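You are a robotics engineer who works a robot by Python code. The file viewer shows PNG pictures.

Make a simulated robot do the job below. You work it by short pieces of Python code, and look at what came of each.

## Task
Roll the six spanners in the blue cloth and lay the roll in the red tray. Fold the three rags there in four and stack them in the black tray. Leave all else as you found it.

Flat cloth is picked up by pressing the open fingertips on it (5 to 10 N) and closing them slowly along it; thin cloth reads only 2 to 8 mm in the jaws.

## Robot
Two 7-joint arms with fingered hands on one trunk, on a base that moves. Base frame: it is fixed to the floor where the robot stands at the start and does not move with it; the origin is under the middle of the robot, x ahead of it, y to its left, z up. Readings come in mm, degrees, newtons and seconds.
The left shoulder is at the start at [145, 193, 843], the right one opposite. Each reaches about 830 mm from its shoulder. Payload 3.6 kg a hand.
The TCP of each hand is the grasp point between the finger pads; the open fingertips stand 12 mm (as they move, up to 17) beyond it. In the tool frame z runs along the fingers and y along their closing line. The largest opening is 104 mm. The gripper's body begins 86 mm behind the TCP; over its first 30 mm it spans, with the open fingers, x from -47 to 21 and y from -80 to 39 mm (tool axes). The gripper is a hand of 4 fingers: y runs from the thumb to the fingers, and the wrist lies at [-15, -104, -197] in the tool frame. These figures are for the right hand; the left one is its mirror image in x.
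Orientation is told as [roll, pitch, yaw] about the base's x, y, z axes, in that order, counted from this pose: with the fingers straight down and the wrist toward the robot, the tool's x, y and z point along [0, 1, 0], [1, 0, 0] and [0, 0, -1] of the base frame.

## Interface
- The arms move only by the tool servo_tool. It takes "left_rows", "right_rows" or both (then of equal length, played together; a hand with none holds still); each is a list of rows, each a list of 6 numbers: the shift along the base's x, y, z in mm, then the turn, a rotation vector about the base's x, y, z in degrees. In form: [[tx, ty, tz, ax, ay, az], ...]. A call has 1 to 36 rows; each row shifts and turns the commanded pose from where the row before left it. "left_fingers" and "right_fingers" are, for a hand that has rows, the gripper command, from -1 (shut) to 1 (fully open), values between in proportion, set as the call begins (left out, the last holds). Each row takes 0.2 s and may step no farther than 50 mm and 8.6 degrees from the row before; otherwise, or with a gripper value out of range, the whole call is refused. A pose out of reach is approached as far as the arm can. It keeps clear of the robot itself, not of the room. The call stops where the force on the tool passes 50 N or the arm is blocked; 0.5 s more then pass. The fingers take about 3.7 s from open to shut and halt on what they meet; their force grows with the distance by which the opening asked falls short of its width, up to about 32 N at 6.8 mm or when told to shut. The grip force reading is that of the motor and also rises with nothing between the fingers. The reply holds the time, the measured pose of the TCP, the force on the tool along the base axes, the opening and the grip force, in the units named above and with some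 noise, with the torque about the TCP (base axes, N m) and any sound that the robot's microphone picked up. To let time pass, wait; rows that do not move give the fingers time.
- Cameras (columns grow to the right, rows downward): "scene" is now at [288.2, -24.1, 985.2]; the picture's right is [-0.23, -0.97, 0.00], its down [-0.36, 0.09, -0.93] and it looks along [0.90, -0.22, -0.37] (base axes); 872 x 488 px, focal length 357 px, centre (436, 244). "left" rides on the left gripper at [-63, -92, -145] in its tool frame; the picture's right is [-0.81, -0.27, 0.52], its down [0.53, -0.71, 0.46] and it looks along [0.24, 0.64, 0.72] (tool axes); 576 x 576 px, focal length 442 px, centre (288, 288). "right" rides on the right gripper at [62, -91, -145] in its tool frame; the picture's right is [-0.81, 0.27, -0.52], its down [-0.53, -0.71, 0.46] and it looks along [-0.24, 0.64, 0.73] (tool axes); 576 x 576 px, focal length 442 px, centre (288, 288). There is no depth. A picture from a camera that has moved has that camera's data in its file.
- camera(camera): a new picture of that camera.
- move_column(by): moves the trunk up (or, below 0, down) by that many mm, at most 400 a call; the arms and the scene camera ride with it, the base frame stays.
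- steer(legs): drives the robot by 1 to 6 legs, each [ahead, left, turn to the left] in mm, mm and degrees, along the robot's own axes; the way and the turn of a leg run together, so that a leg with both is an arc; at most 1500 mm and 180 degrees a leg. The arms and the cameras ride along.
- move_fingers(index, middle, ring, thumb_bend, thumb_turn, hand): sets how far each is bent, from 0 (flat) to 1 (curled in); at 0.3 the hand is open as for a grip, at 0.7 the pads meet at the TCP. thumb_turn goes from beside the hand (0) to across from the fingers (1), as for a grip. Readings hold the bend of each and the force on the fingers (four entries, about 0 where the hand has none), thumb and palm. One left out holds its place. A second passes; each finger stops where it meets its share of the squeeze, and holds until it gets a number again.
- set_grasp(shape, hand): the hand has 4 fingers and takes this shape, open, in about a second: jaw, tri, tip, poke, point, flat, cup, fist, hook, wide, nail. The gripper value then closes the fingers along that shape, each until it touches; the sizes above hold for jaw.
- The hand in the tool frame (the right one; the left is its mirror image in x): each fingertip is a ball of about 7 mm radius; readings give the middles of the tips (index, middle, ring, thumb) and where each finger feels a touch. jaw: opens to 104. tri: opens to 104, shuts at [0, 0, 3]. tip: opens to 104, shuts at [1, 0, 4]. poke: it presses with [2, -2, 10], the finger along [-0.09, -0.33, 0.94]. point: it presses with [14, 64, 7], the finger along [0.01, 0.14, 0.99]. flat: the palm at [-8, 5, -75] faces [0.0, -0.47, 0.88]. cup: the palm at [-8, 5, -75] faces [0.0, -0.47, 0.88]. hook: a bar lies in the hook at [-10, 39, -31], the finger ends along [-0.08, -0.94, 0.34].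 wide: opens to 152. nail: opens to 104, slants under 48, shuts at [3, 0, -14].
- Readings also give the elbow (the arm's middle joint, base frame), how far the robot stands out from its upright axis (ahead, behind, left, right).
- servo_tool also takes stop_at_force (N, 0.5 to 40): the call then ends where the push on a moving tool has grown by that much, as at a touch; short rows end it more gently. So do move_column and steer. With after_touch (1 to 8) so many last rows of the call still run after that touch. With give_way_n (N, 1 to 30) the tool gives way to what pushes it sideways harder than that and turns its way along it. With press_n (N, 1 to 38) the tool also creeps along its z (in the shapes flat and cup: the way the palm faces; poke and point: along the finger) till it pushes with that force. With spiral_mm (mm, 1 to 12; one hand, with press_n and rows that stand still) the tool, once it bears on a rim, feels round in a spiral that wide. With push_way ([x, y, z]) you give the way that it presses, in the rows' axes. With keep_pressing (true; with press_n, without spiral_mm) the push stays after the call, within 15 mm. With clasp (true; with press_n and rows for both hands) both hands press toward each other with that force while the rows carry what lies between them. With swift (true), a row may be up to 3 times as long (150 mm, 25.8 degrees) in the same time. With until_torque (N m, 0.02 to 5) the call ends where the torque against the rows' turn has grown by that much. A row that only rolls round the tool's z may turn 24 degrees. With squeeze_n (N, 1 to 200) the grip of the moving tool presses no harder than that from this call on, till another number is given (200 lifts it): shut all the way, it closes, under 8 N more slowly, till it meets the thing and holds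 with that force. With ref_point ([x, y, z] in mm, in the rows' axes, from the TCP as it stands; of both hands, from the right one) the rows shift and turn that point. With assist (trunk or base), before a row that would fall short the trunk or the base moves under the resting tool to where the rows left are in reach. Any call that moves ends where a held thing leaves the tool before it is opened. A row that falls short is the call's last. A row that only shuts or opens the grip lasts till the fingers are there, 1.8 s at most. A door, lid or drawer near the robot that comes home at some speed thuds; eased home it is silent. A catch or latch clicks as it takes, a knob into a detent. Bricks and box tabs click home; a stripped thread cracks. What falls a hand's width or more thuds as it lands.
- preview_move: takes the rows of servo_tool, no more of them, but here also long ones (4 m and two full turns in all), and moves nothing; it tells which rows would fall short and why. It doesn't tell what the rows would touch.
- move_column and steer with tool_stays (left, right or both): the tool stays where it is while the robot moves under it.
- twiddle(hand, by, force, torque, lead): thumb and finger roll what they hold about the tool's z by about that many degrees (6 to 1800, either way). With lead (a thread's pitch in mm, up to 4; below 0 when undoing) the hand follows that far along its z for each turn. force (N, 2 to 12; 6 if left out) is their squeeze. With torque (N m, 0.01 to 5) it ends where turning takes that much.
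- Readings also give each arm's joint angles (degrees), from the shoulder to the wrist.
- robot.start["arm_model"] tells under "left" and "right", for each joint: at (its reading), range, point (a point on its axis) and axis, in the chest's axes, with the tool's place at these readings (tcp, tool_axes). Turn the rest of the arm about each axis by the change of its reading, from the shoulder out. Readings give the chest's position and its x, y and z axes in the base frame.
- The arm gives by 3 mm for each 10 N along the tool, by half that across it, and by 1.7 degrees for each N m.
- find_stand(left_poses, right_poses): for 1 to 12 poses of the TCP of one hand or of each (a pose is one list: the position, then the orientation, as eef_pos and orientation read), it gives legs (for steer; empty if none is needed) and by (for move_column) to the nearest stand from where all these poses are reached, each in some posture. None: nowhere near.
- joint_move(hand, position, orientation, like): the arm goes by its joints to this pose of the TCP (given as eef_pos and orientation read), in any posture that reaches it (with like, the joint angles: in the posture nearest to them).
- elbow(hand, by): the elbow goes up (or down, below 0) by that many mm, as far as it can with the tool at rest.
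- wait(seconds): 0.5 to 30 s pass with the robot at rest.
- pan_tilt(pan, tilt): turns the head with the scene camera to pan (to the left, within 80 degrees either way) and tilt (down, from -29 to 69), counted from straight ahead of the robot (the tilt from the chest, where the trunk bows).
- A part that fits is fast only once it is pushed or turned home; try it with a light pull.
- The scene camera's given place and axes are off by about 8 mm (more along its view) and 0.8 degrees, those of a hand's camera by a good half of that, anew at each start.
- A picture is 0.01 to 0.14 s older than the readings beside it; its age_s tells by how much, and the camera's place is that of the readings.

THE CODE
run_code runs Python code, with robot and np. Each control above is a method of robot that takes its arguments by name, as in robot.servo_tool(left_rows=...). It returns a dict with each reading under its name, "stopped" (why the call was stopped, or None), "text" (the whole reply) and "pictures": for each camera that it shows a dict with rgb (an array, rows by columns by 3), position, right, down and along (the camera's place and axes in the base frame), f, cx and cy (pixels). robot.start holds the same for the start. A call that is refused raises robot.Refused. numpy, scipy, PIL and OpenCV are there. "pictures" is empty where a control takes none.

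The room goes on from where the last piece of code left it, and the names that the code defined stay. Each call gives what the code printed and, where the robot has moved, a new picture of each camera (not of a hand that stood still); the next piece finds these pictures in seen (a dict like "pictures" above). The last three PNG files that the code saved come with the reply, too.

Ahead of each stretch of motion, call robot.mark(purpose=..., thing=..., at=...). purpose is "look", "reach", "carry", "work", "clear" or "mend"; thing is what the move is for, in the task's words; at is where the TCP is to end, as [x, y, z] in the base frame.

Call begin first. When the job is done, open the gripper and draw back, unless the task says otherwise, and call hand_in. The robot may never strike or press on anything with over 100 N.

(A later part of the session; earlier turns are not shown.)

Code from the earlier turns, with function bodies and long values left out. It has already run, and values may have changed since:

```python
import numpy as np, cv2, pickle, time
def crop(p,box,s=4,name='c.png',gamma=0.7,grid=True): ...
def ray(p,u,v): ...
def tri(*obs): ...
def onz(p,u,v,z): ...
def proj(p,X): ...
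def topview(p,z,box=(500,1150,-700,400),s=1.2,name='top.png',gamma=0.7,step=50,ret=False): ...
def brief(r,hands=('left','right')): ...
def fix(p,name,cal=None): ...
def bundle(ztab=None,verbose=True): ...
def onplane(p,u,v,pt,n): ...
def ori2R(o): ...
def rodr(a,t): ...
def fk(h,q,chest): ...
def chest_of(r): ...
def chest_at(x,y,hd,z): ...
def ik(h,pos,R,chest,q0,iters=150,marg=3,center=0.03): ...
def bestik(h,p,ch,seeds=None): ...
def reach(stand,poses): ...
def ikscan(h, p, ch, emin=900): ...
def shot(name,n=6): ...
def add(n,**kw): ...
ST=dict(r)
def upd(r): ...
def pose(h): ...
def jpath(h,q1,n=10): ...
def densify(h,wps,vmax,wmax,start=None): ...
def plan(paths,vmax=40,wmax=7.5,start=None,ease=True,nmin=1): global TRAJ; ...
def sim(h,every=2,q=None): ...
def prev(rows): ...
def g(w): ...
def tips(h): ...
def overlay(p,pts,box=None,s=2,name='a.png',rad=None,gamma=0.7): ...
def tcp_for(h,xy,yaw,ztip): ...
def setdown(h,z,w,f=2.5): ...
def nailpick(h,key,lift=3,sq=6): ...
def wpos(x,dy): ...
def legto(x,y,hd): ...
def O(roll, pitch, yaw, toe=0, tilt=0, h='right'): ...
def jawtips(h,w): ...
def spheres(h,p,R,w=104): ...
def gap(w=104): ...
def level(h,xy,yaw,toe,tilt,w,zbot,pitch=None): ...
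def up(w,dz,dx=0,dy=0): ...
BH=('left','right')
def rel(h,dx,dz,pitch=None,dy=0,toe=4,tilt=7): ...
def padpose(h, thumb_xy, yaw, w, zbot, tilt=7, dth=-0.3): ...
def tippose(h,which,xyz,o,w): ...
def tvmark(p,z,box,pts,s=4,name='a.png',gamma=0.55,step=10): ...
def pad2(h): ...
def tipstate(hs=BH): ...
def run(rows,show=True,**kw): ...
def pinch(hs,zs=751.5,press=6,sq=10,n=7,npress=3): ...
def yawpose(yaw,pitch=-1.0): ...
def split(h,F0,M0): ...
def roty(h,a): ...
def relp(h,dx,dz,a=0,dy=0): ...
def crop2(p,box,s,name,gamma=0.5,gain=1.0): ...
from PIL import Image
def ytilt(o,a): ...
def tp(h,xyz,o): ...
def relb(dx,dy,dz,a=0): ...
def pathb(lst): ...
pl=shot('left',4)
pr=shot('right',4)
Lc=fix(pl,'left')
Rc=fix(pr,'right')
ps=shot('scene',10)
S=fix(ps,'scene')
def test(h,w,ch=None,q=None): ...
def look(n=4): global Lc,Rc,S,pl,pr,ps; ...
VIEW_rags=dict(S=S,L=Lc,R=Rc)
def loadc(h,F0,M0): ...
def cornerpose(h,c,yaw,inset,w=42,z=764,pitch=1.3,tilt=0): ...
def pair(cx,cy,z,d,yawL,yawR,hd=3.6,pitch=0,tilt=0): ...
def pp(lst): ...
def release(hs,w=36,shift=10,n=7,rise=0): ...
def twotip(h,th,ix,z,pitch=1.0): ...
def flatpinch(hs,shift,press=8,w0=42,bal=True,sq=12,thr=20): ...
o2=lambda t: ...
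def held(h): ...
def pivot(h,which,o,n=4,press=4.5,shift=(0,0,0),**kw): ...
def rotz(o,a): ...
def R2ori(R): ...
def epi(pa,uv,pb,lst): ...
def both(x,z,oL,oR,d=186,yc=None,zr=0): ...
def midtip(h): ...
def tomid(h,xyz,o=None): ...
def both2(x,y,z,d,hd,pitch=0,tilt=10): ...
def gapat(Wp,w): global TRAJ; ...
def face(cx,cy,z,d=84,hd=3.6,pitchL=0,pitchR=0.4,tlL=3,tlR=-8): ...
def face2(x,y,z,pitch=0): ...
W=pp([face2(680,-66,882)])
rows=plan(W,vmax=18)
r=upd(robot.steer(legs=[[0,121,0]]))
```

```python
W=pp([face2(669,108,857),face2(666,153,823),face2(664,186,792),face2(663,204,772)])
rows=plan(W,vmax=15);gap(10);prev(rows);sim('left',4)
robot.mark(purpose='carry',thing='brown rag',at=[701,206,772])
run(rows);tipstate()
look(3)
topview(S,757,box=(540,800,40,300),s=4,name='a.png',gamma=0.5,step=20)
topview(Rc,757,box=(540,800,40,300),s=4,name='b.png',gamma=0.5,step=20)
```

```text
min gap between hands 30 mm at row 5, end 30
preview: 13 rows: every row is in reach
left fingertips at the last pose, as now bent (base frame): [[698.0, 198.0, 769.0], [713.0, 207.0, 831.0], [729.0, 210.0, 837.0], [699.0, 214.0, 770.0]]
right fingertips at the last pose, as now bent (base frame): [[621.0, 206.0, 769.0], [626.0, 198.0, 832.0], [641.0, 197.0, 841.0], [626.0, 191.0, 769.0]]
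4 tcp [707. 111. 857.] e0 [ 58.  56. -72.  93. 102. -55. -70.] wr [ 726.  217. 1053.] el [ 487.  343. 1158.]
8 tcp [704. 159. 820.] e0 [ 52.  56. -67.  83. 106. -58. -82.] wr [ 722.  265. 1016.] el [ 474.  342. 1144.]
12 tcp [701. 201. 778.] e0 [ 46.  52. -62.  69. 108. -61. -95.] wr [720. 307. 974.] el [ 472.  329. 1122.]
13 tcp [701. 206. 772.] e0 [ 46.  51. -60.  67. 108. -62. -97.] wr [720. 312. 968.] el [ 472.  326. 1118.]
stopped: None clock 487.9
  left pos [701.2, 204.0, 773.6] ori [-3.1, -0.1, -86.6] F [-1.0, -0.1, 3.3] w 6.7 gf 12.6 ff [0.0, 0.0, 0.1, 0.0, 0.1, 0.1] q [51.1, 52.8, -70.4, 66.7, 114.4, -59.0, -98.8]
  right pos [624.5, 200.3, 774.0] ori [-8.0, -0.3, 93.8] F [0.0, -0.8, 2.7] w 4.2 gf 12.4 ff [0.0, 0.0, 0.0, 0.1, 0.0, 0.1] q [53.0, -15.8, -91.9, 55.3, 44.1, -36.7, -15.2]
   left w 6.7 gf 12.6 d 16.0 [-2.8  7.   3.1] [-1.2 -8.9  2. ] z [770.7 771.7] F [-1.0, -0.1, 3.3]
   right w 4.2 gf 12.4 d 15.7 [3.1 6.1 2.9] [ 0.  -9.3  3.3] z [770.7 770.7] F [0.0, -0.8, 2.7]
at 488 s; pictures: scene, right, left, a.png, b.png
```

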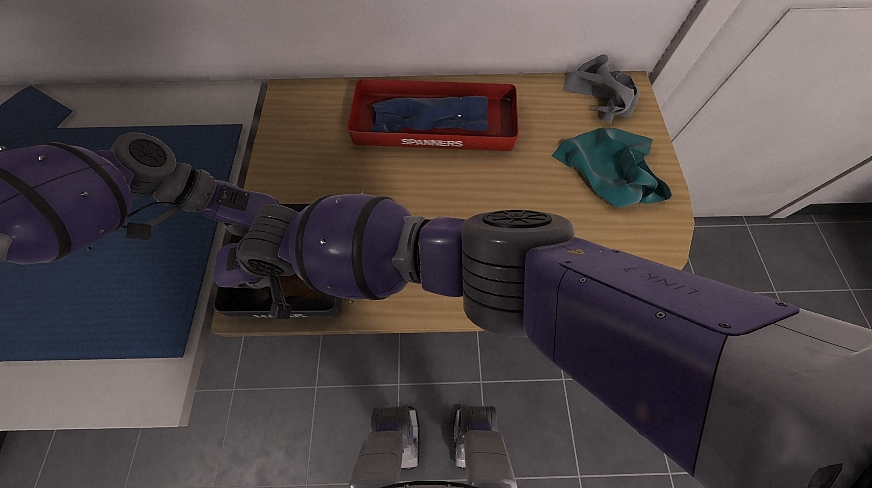

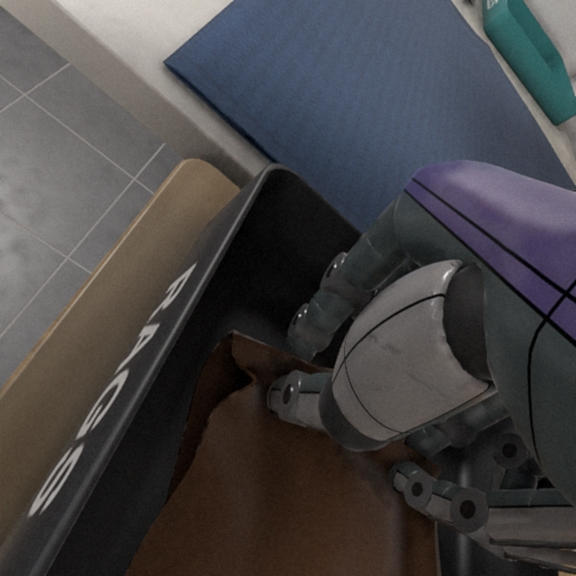

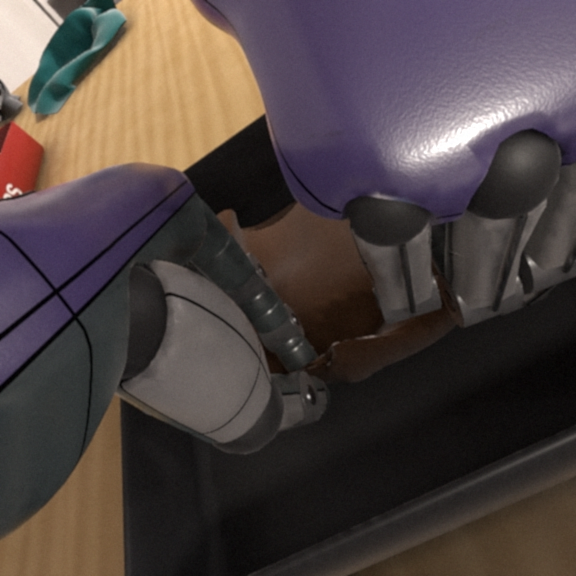

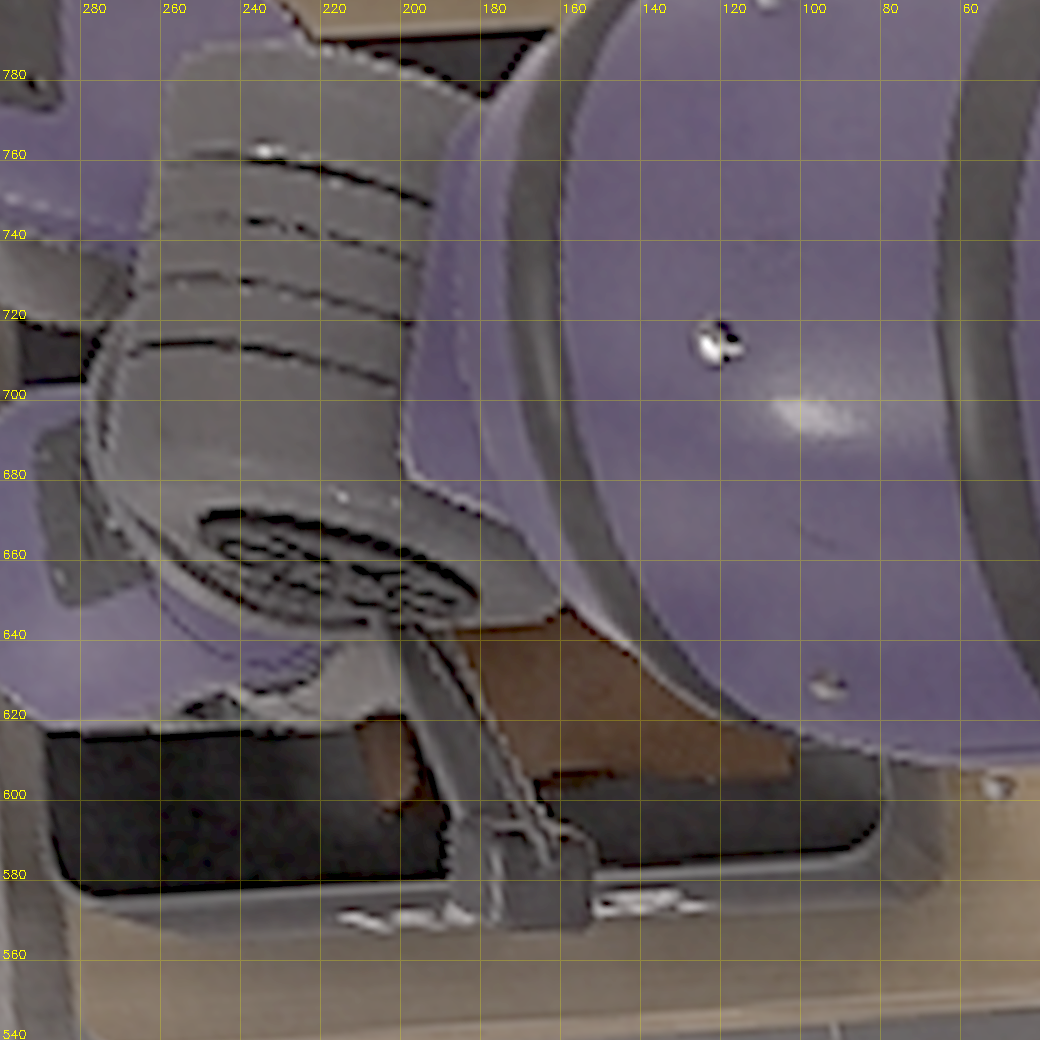

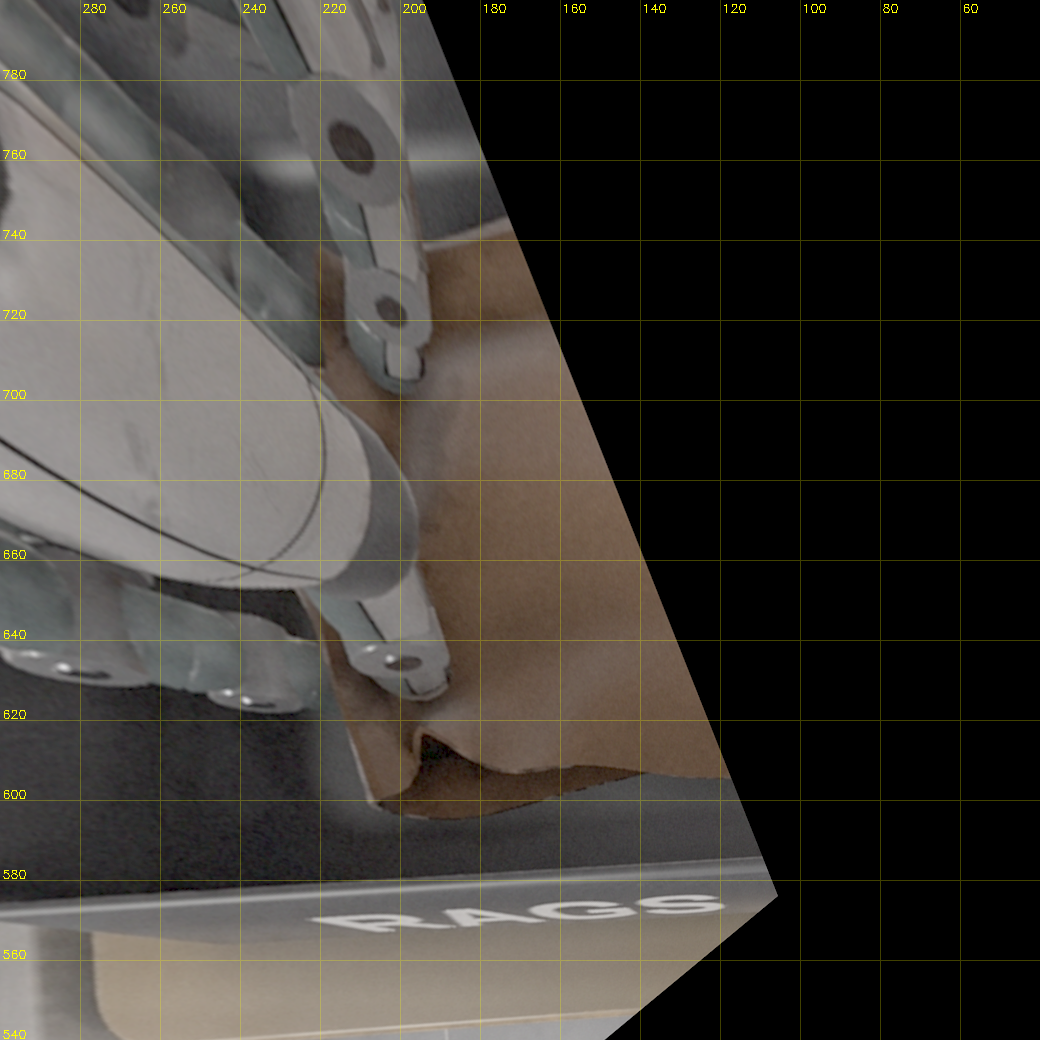

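```python
pL=pose('left')[0];pR=pose('right')[0];oL=list(ST['left_orientation']);oR=list(ST['right_orientation'])
r0={h+'_rows':[[0,1.0,1.5,0,0,0]]*3+[[0,1.0,4,0,0,0]] for h in BH}
st={'left':(pL+[0,4,8.5],ori2R(oL)),'right':(pR+[0,4,8.5],ori2R(oR))}
WL=[list(pL+[2,4,50])+oL,[722,185,880]+O(0,0,-80,0,6,'left'),[735,135,905]+O(0,0,-62,0,14,'left'),[730,85,915]+O(0,0,-42,0,28,'left')]
WR=[list(pR+[-2,2,50])+oR,[625,135,870]+O(0,0,86,0,-5),[670,-20,885]+O(0,0,62,0,0),[750,-170,885]+O(0,0,35,0,0)]
r1=plan({'left':WL,'right':WR},vmax=30,wmax=7.3,start=st)
gap(42)
rows={k:r0[k]+r1[k] for k in r0};prev(rows)
robot.mark(purpose='clear',thing='brown rag',at=[750,-170,885])
run(rows,left_fingers=g(34),right_fingers=g(40));tipstate()
look(5)
topview(S,760,box=(540,800,40,300),s=4,name='a.png',gamma=0.5,step=20)
topview(S,755,box=(780,1200,-600,-280),s=2.6,name='b.png',gamma=0.55,step=20)
```

```text
min gap between hands 31 mm at row 0, end 188
preview: 20 rows: every row is in reach
left fingertips at the last pose, as now bent (base frame): [[732.0, 78.0, 912.0], [752.0, 113.0, 961.0], [762.0, 128.0, 960.0], [722.0, 90.0, 912.0]]
right fingertips at the last pose, as now bent (base frame): [[753.0, -164.0, 880.0], [754.0, -179.0, 942.0], [762.0, -193.0, 949.0], [743.0, -176.0, 880.0]]
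stopped: None clock 492.2
  left pos [729.9, 85.3, 914.0] ori [-27.7, 0.2, -42.1] F [-0.6, -0.7, 0.6] w 34.4 gf 0.0 ff [0.0, 0.0, 0.0, 0.1, 0.0, 0.1] q [61.7, 61.0, -73.9, 96.3, 110.4, -43.9, -24.0]
  right pos [751.1, -170.6, 883.6] ori [0.2, 0.2, 34.9] F [-0.1, -0.1, -0.4] w 41.2 gf 0.0 ff [0.0, 0.1, 0.0, 0.1, 0.0, 0.0] q [45.5, 46.0, -62.9, 116.9, 28.9, -58.8, 35.7]
   left w 34.4 gf 0.0 d 49.1 [-0.1 24.   4.7] [  0.5 -25.    2.3] z [909.8 911.8] F [-0.6, -0.7, 0.6]
   right w 41.2 gf 0.0 d 55.8 [-0.5 27.5  3.5] [ -0.2 -28.3   3.6] z [880.  880.1] F [-0.1, -0.1, -0.4]
at 492 s; pictures: scene, right, left, a.png, b.png
```

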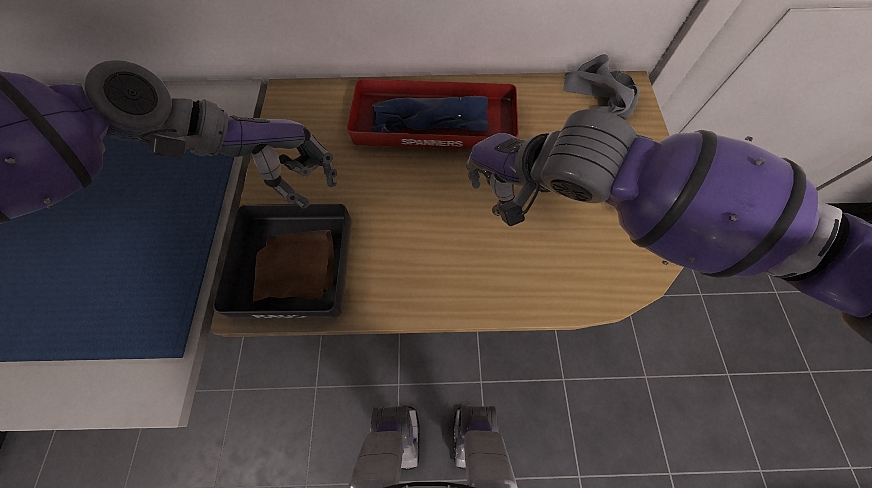

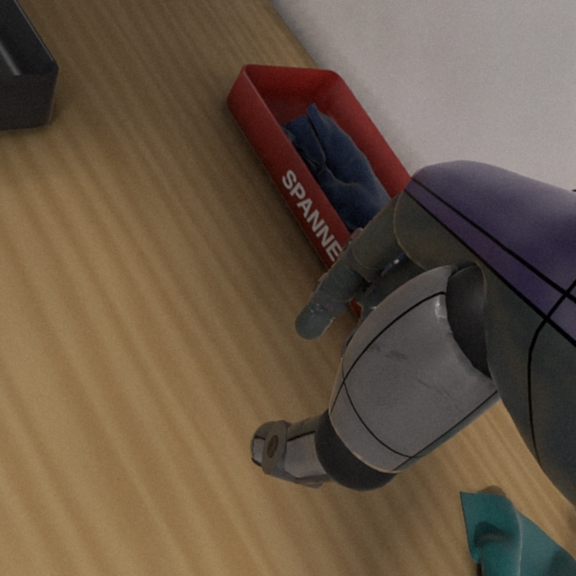

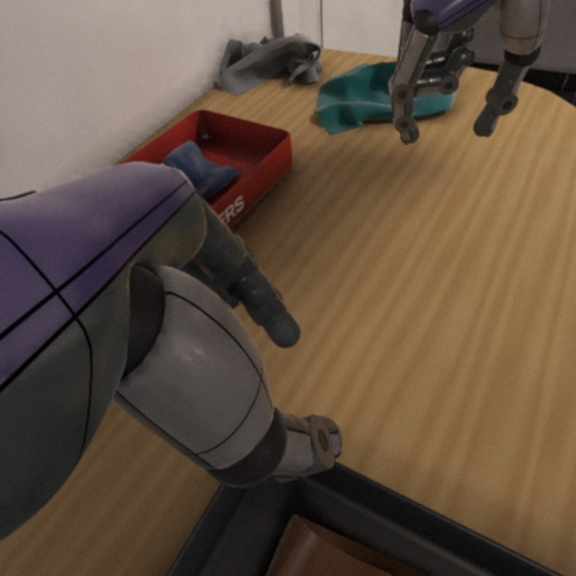

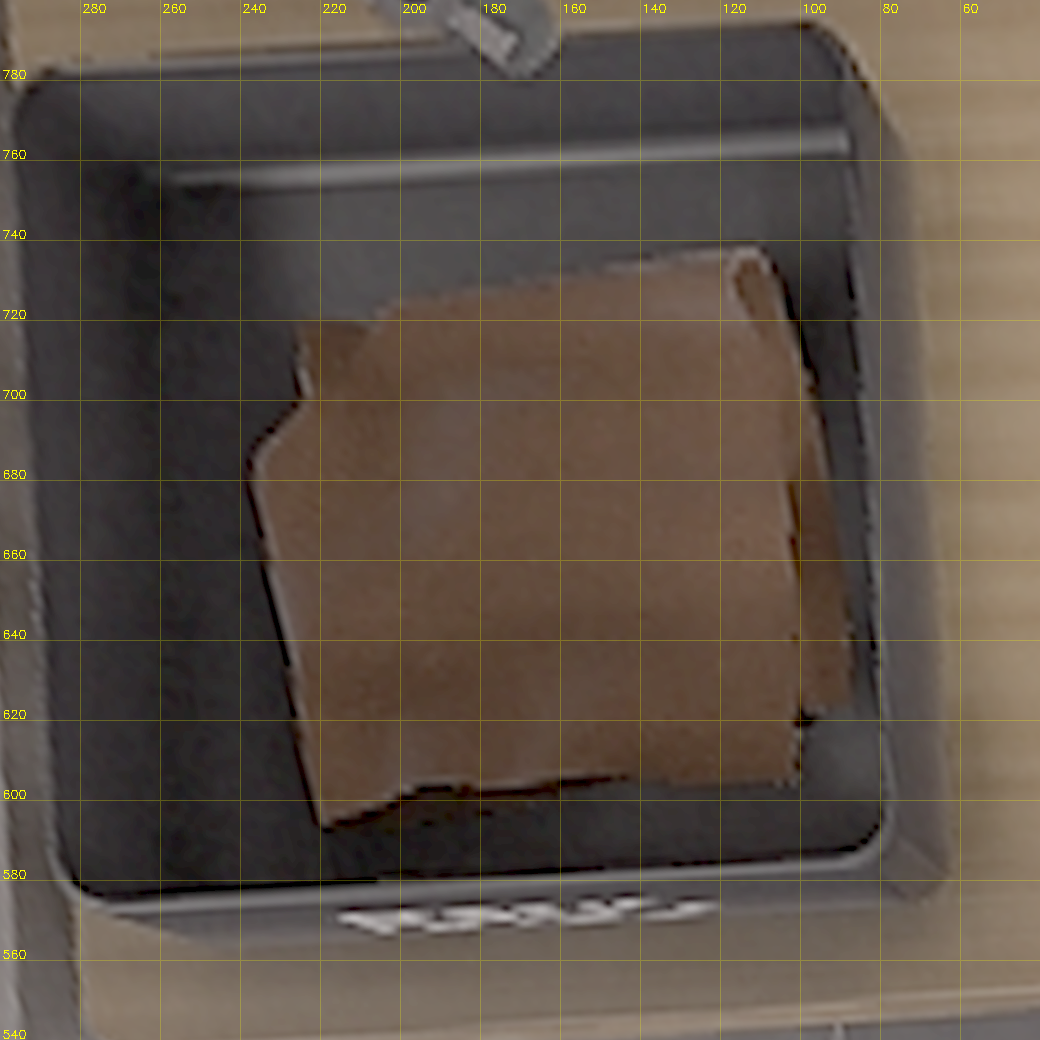

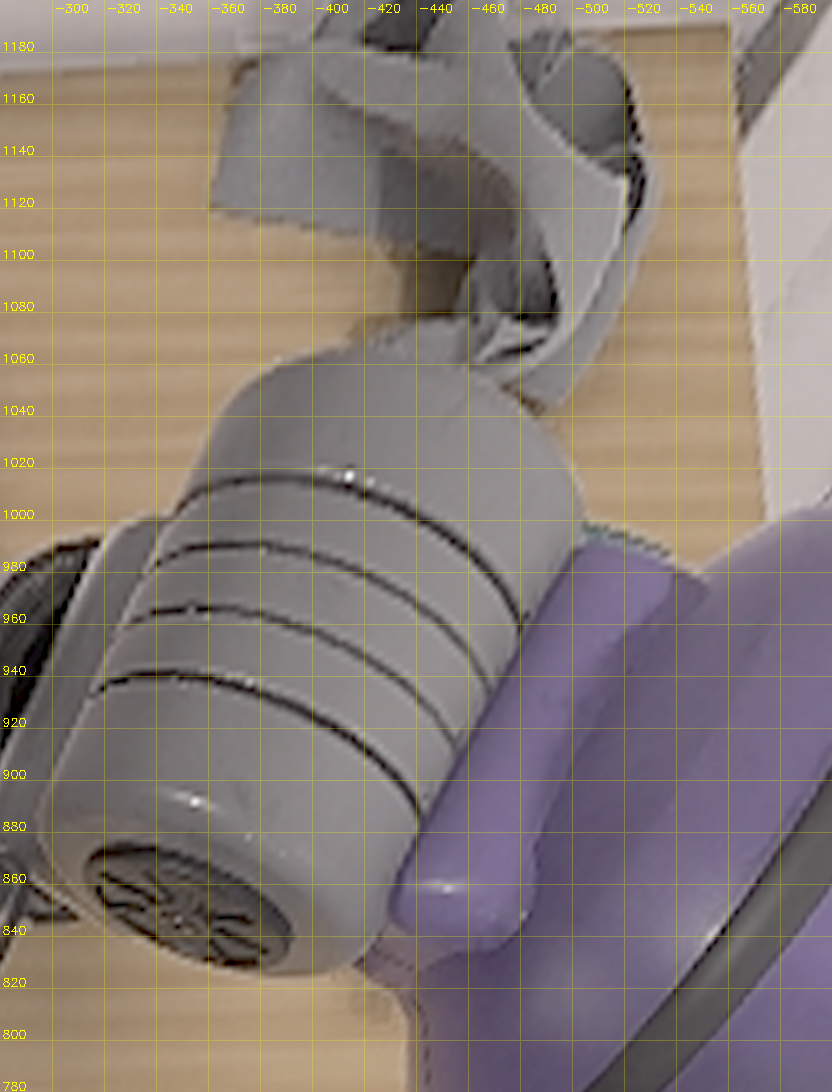

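```python
print(VIEW_rags.keys())
topview(VIEW_rags['S'],755,box=(790,1030,-580,-290),s=4,name='a.png',gamma=0.55,step=20)
crop2(pr,(440,470,576,576),8,'b.png',gamma=0.55,gain=1.1)
for k in ('L','R'):
    print(k,VIEW_rags[k]['position'],proj(VIEW_rags[k],[920,-440,760]))
Image.fromarray(np.hstack([VIEW_rags['L']['rgb'],VIEW_rags['R']['rgb']])).save('c.png')
```

```text
dict_keys(['S', 'L', 'R'])
L [ 588.93545424 -355.08087474 1002.01745535] [346.50657909 129.02176124]
R [ 560.36120149 -432.7749858  1004.08306681] [328.39843847 165.38772173]
at 492 s; pictures: a.png, b.png, c.png
```

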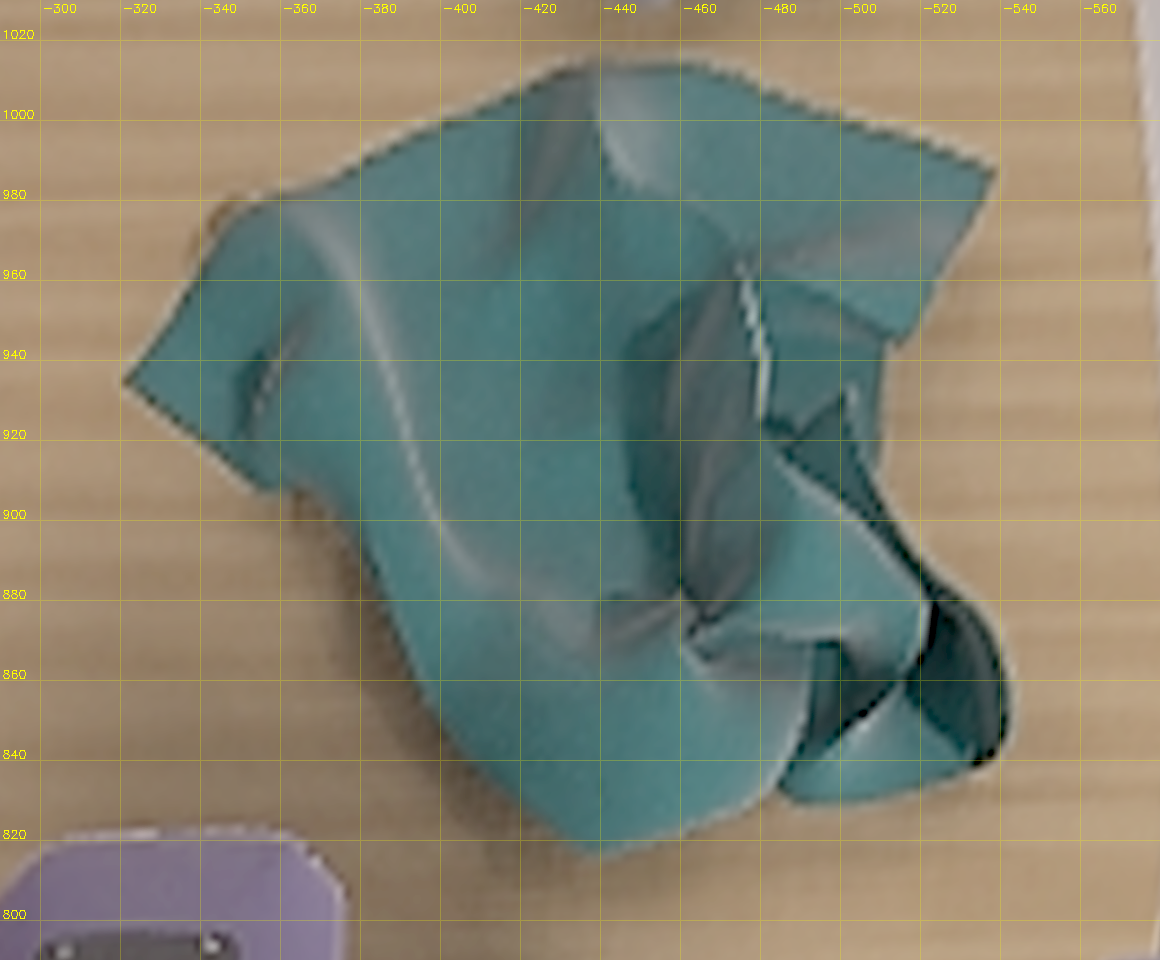

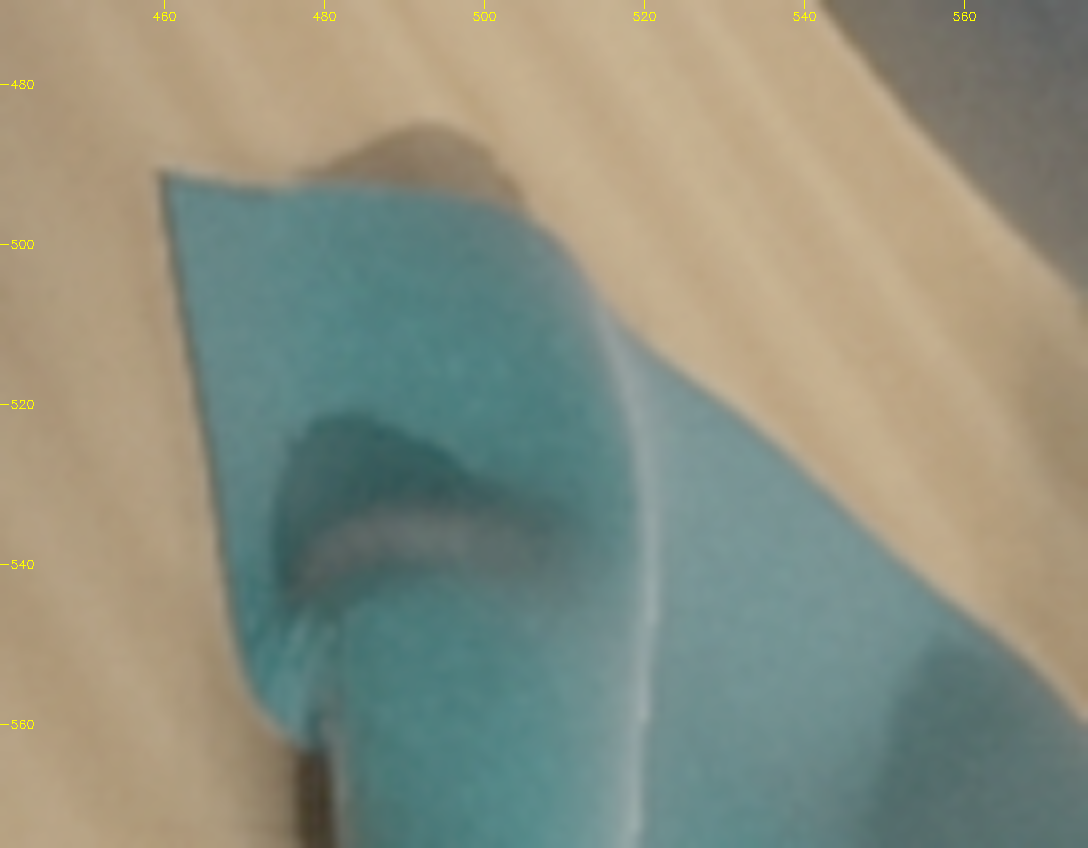

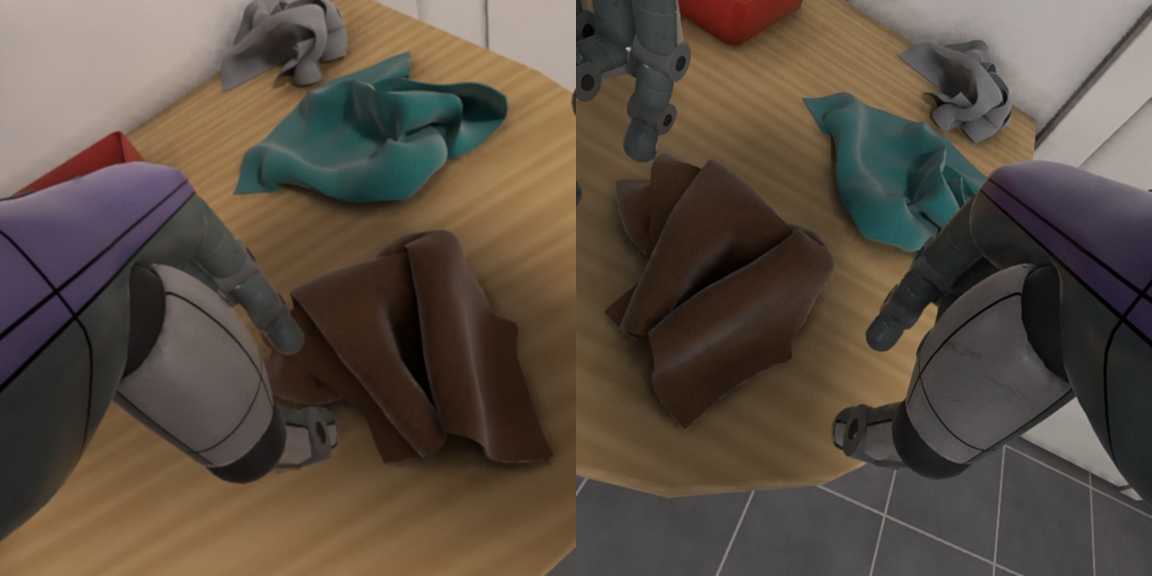

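```python
VS,VL,VR=VIEW_rags['S'],VIEW_rags['L'],VIEW_rags['R']
crop2(VL,(220,35,520,215),4,'a.png',gamma=0.55,gain=1.1)
crop2(VR,(215,75,435,265),5,'b.png',gamma=0.55,gain=1.1)
uv=proj(VS,[915,-435,760]);print(uv,VS['position'])
crop2(VS,(int(uv[0])-70,int(uv[1])-55,int(uv[0])+70,int(uv[1])+55),9,'c.png',gamma=0.55,gain=1.1)
```

```text
[547.08714492 164.3920847 ] [ 459.26516376 -238.1213512  1362.82001113]
at 492 s; pictures: a.png, b.png, c.png
```

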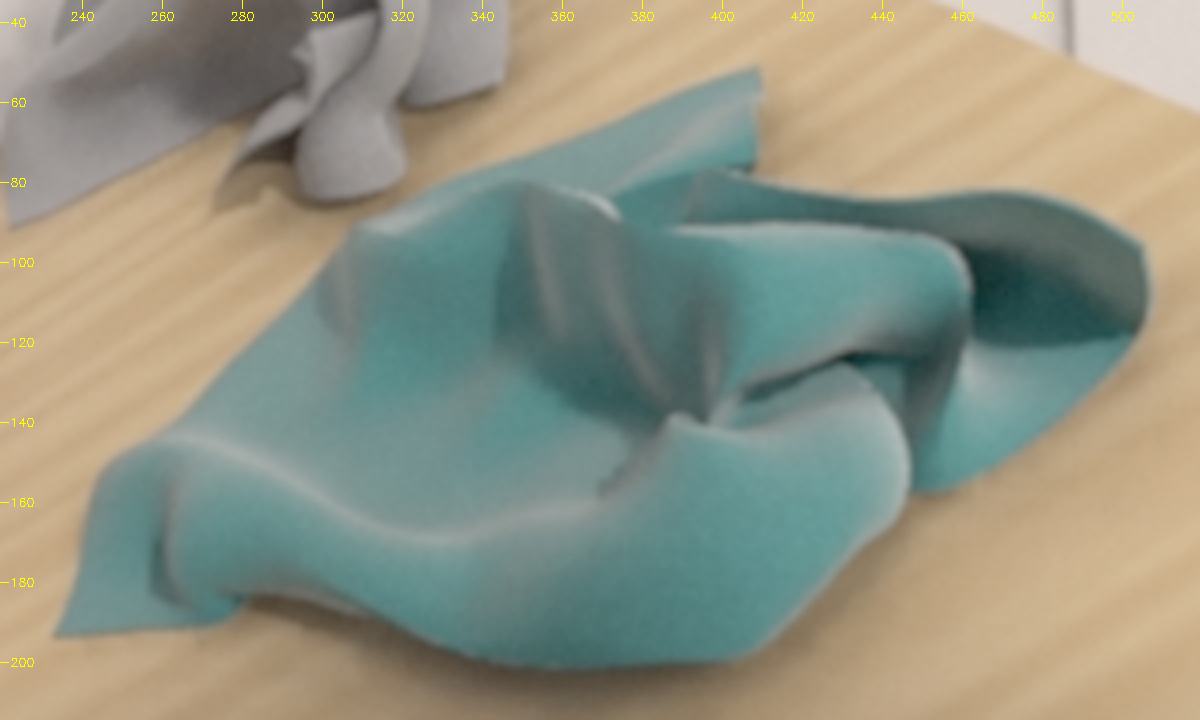

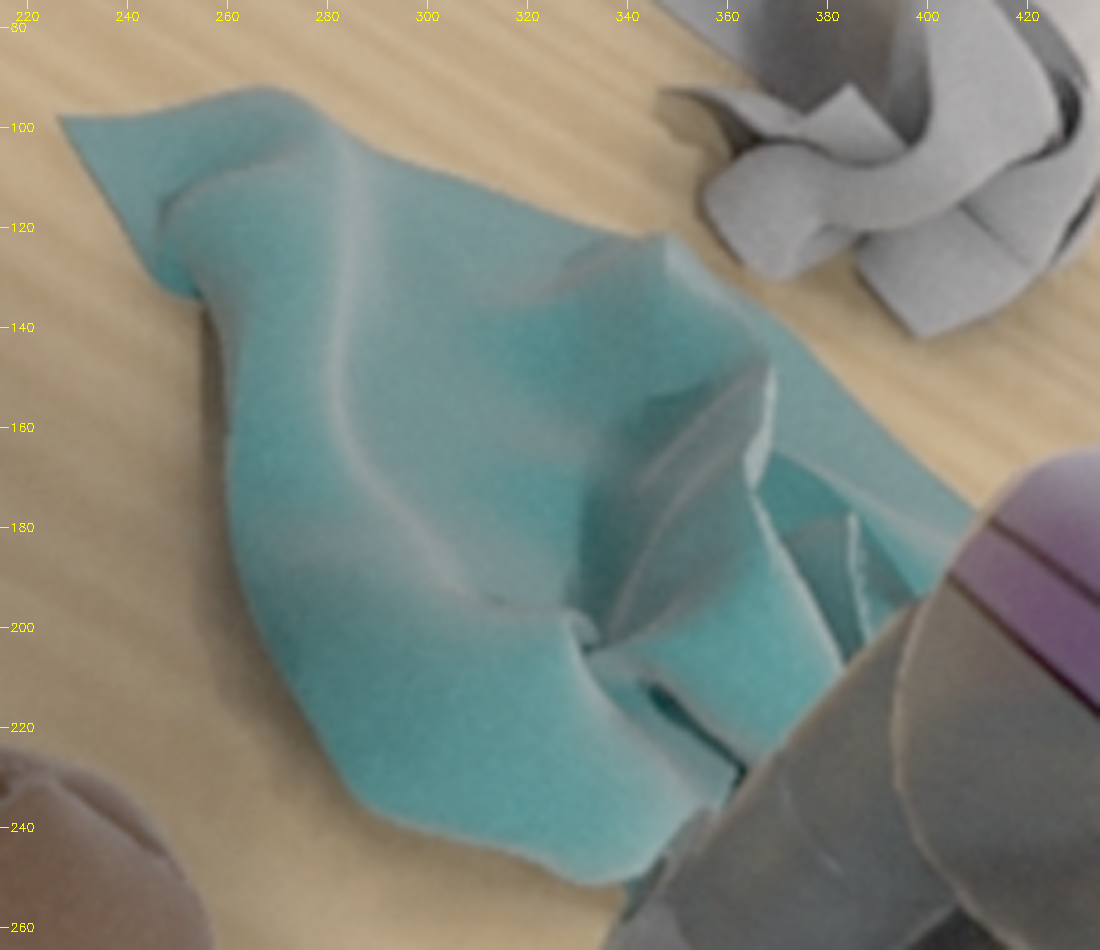

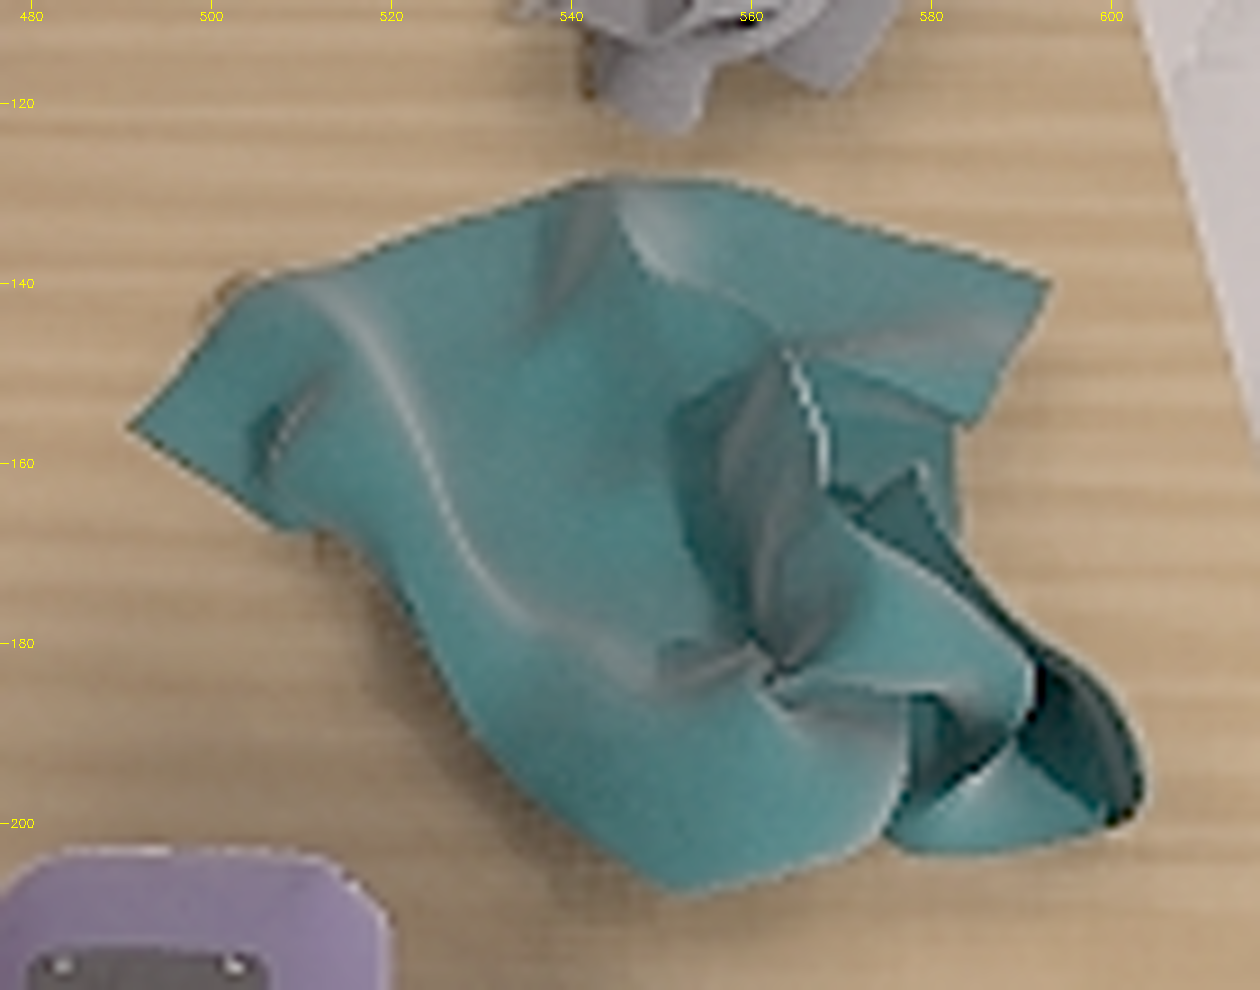

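```python
print(tri((VS,490.3,156.2),(VL,232.5,193.5),(VR,226,97.5)),tri((VS,593.3,140),(VL,409.5,51)),tri((VS,578.5,160),(VL,398,76),(VR,385,177)),tri((VS,506,139.5),(VL,255,145),(VR,267,92)))
c0,Rc0=chest_of(ST);b0=np.array(ST['robot x, y, heading'][:2]);print(c0,b0)
def chat(x,y,dz=0): return (c0+np.array([x-b0[0],y-b0[1],dz]),Rc0)
for bx,by in ((405,-340),(420,-370)):
  for tl in (-12,-24):
    print(bx,by,tl)
    test('left',[956,-359,763]+O(0,0,-48,0,tl,'left'),chat(bx,by));test('right',[990,-495,763]+O(0,0,74,0,tl),chat(bx,by))
print('hang');ch=chat(410,-350)
test('left',[660,-220,1020]+O(0,0,-80,0,0,'left'),ch);test('right',[670,-380,1020]+O(0,0,88,0,0),ch)
test('left',[700,-200,890]+O(0,0,3,0,10,'left'),ch);test('right',[712,-395,890]+O(0,0,3,0,10),ch)
```

```text
(array([ 938.9, -321.6,  749.5]), [1.0, 0.7, 0.2]) (array([ 993. , -542.9,  747.9]), [0.3, 0.3]) (array([ 904.7, -487.5,  790.7]), [1.0, 1.6, 0.8]) (array([ 971.4, -355.5,  761.1]), [3.7, 8.3, 5.7])
[ 350.5 -105.5 1294.6] [ 348.3 -105.6]
405 -340 -12
left [ 956. -359.  763.   12.    0.  -48.] e0.0 [ 61.   2. -77.  43.  43. -29.  -5.] el [ 654. -150. 1087.] wr [ 866. -299.  959.] sh [ 415. -146. 1290.]
right [ 990. -495.  763.  -12.    0.   74.] e0.0 [  62.   16.  -46.   21.   91.  -48. -100.] el [ 686. -581. 1104.] wr [ 936. -588.  959.] sh [ 438. -531. 1290.]
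405 -340 -24
left [ 956. -359.  763.   24.    0.  -48.] e0.0 [ 57.   2. -77.  48.  14. -33.  13.] el [ 640. -152. 1073.] wr [ 837. -326.  949.] sh [ 415. -146. 1290.]
right [ 990. -495.  763.  -24.    0.   74.] e0.0 [ 54.  27. -57.  47.  90. -31. -89.] el [ 648. -637. 1083.] wr [ 897. -577.  949.] sh [ 438. -531. 1290.]
420 -370 -12
left [ 956. -359.  763.   12.    0.  -48.] e0.0 [ 59.  10. -76.  54.  39. -32.  -1.] el [ 658. -138. 1079.] wr [ 866. -299.  959.] sh [ 430. -176. 1290.]
right [ 990. -495.  763.  -12.    0.   74.] e0.0 [ 57.  21. -54.  38.  89. -43. -85.] el [ 681. -635. 1089.] wr [ 936. -588.  959.] sh [ 453. -561. 1290.]
420 -370 -24
left [ 956. -359.  763.   24.    0.  -48.] e0.0 [ 55.   9. -75.  59.  12. -36.  13.] el [ 643. -143. 1063.] wr [ 837. -326.  949.] sh [ 430. -176. 1290.]
right [ 990. -495.  763.  -24.    0.   74.] e0.0 [ 56.  29. -68.  55.  86. -25. -75.] el [ 663. -676. 1088.] wr [ 897. -577.  949.] sh [ 453. -561. 1290.]
hang
left [ 660. -220. 1020.    0.    0.  -80.] e0.3 [ 67.  71. -69. 142.  83. -55. -18.] el [ 511.  136. 1224.] wr [ 657. -114. 1217.] sh [ 420. -156. 1290.]
right [ 670. -380. 1020.    0.    0.   88.] e0.0 [ 66.  54. -68. 141.  72. -64.  -4.] el [ 628. -766. 1174.] wr [ 681. -485. 1217.] sh [ 443. -541. 1290.]
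left [ 700. -200.  890.  -10.   -0.    3.] e0.0 [ 29.  59. -64. 138.   4. -68.  82.] el [ 468.  102. 1120.] wr [ 593. -156. 1082.] sh [ 420. -156. 1290.]
right [ 712. -395.  890.   10.    0.    3.] e0.0 [ 20.  39. -55. 135.  -2. -81.  70.] el [ 504. -715. 1037.] wr [ 610. -449. 1082.] sh [ 443. -541. 1290.]
at 492 s; pictures: none, as the robot has not moved
```

```python
leg=legto(397,-340,3.6);print(leg)
robot.mark(purpose='reach',thing='teal rag',at=[800,-405,884])
r=upd(robot.steer(legs=[leg]));print(r['stopped'],ST['robot x, y, heading'],pose('left')[0],pose('right')[0])
look(4)
topview(S,755,box=(780,1200,-600,-280),s=2.6,name='a.png',gamma=0.55,step=20)
topview(Rc,753,box=(860,1060,-560,-290),s=4,name='b.png',gamma=0.55,step=20)
topview(Lc,753,box=(860,1060,-560,-290),s=4,name='c.png',gamma=0.55,step=20)
```

```text
[34.0, -237.0, 0.1]
None [390.5, -341.0, 3.1] [ 777.8 -153.   913.8] [ 796.9 -409.4  883.6]
at 495 s; pictures: scene, right, left, a.png, b.png, c.png
```

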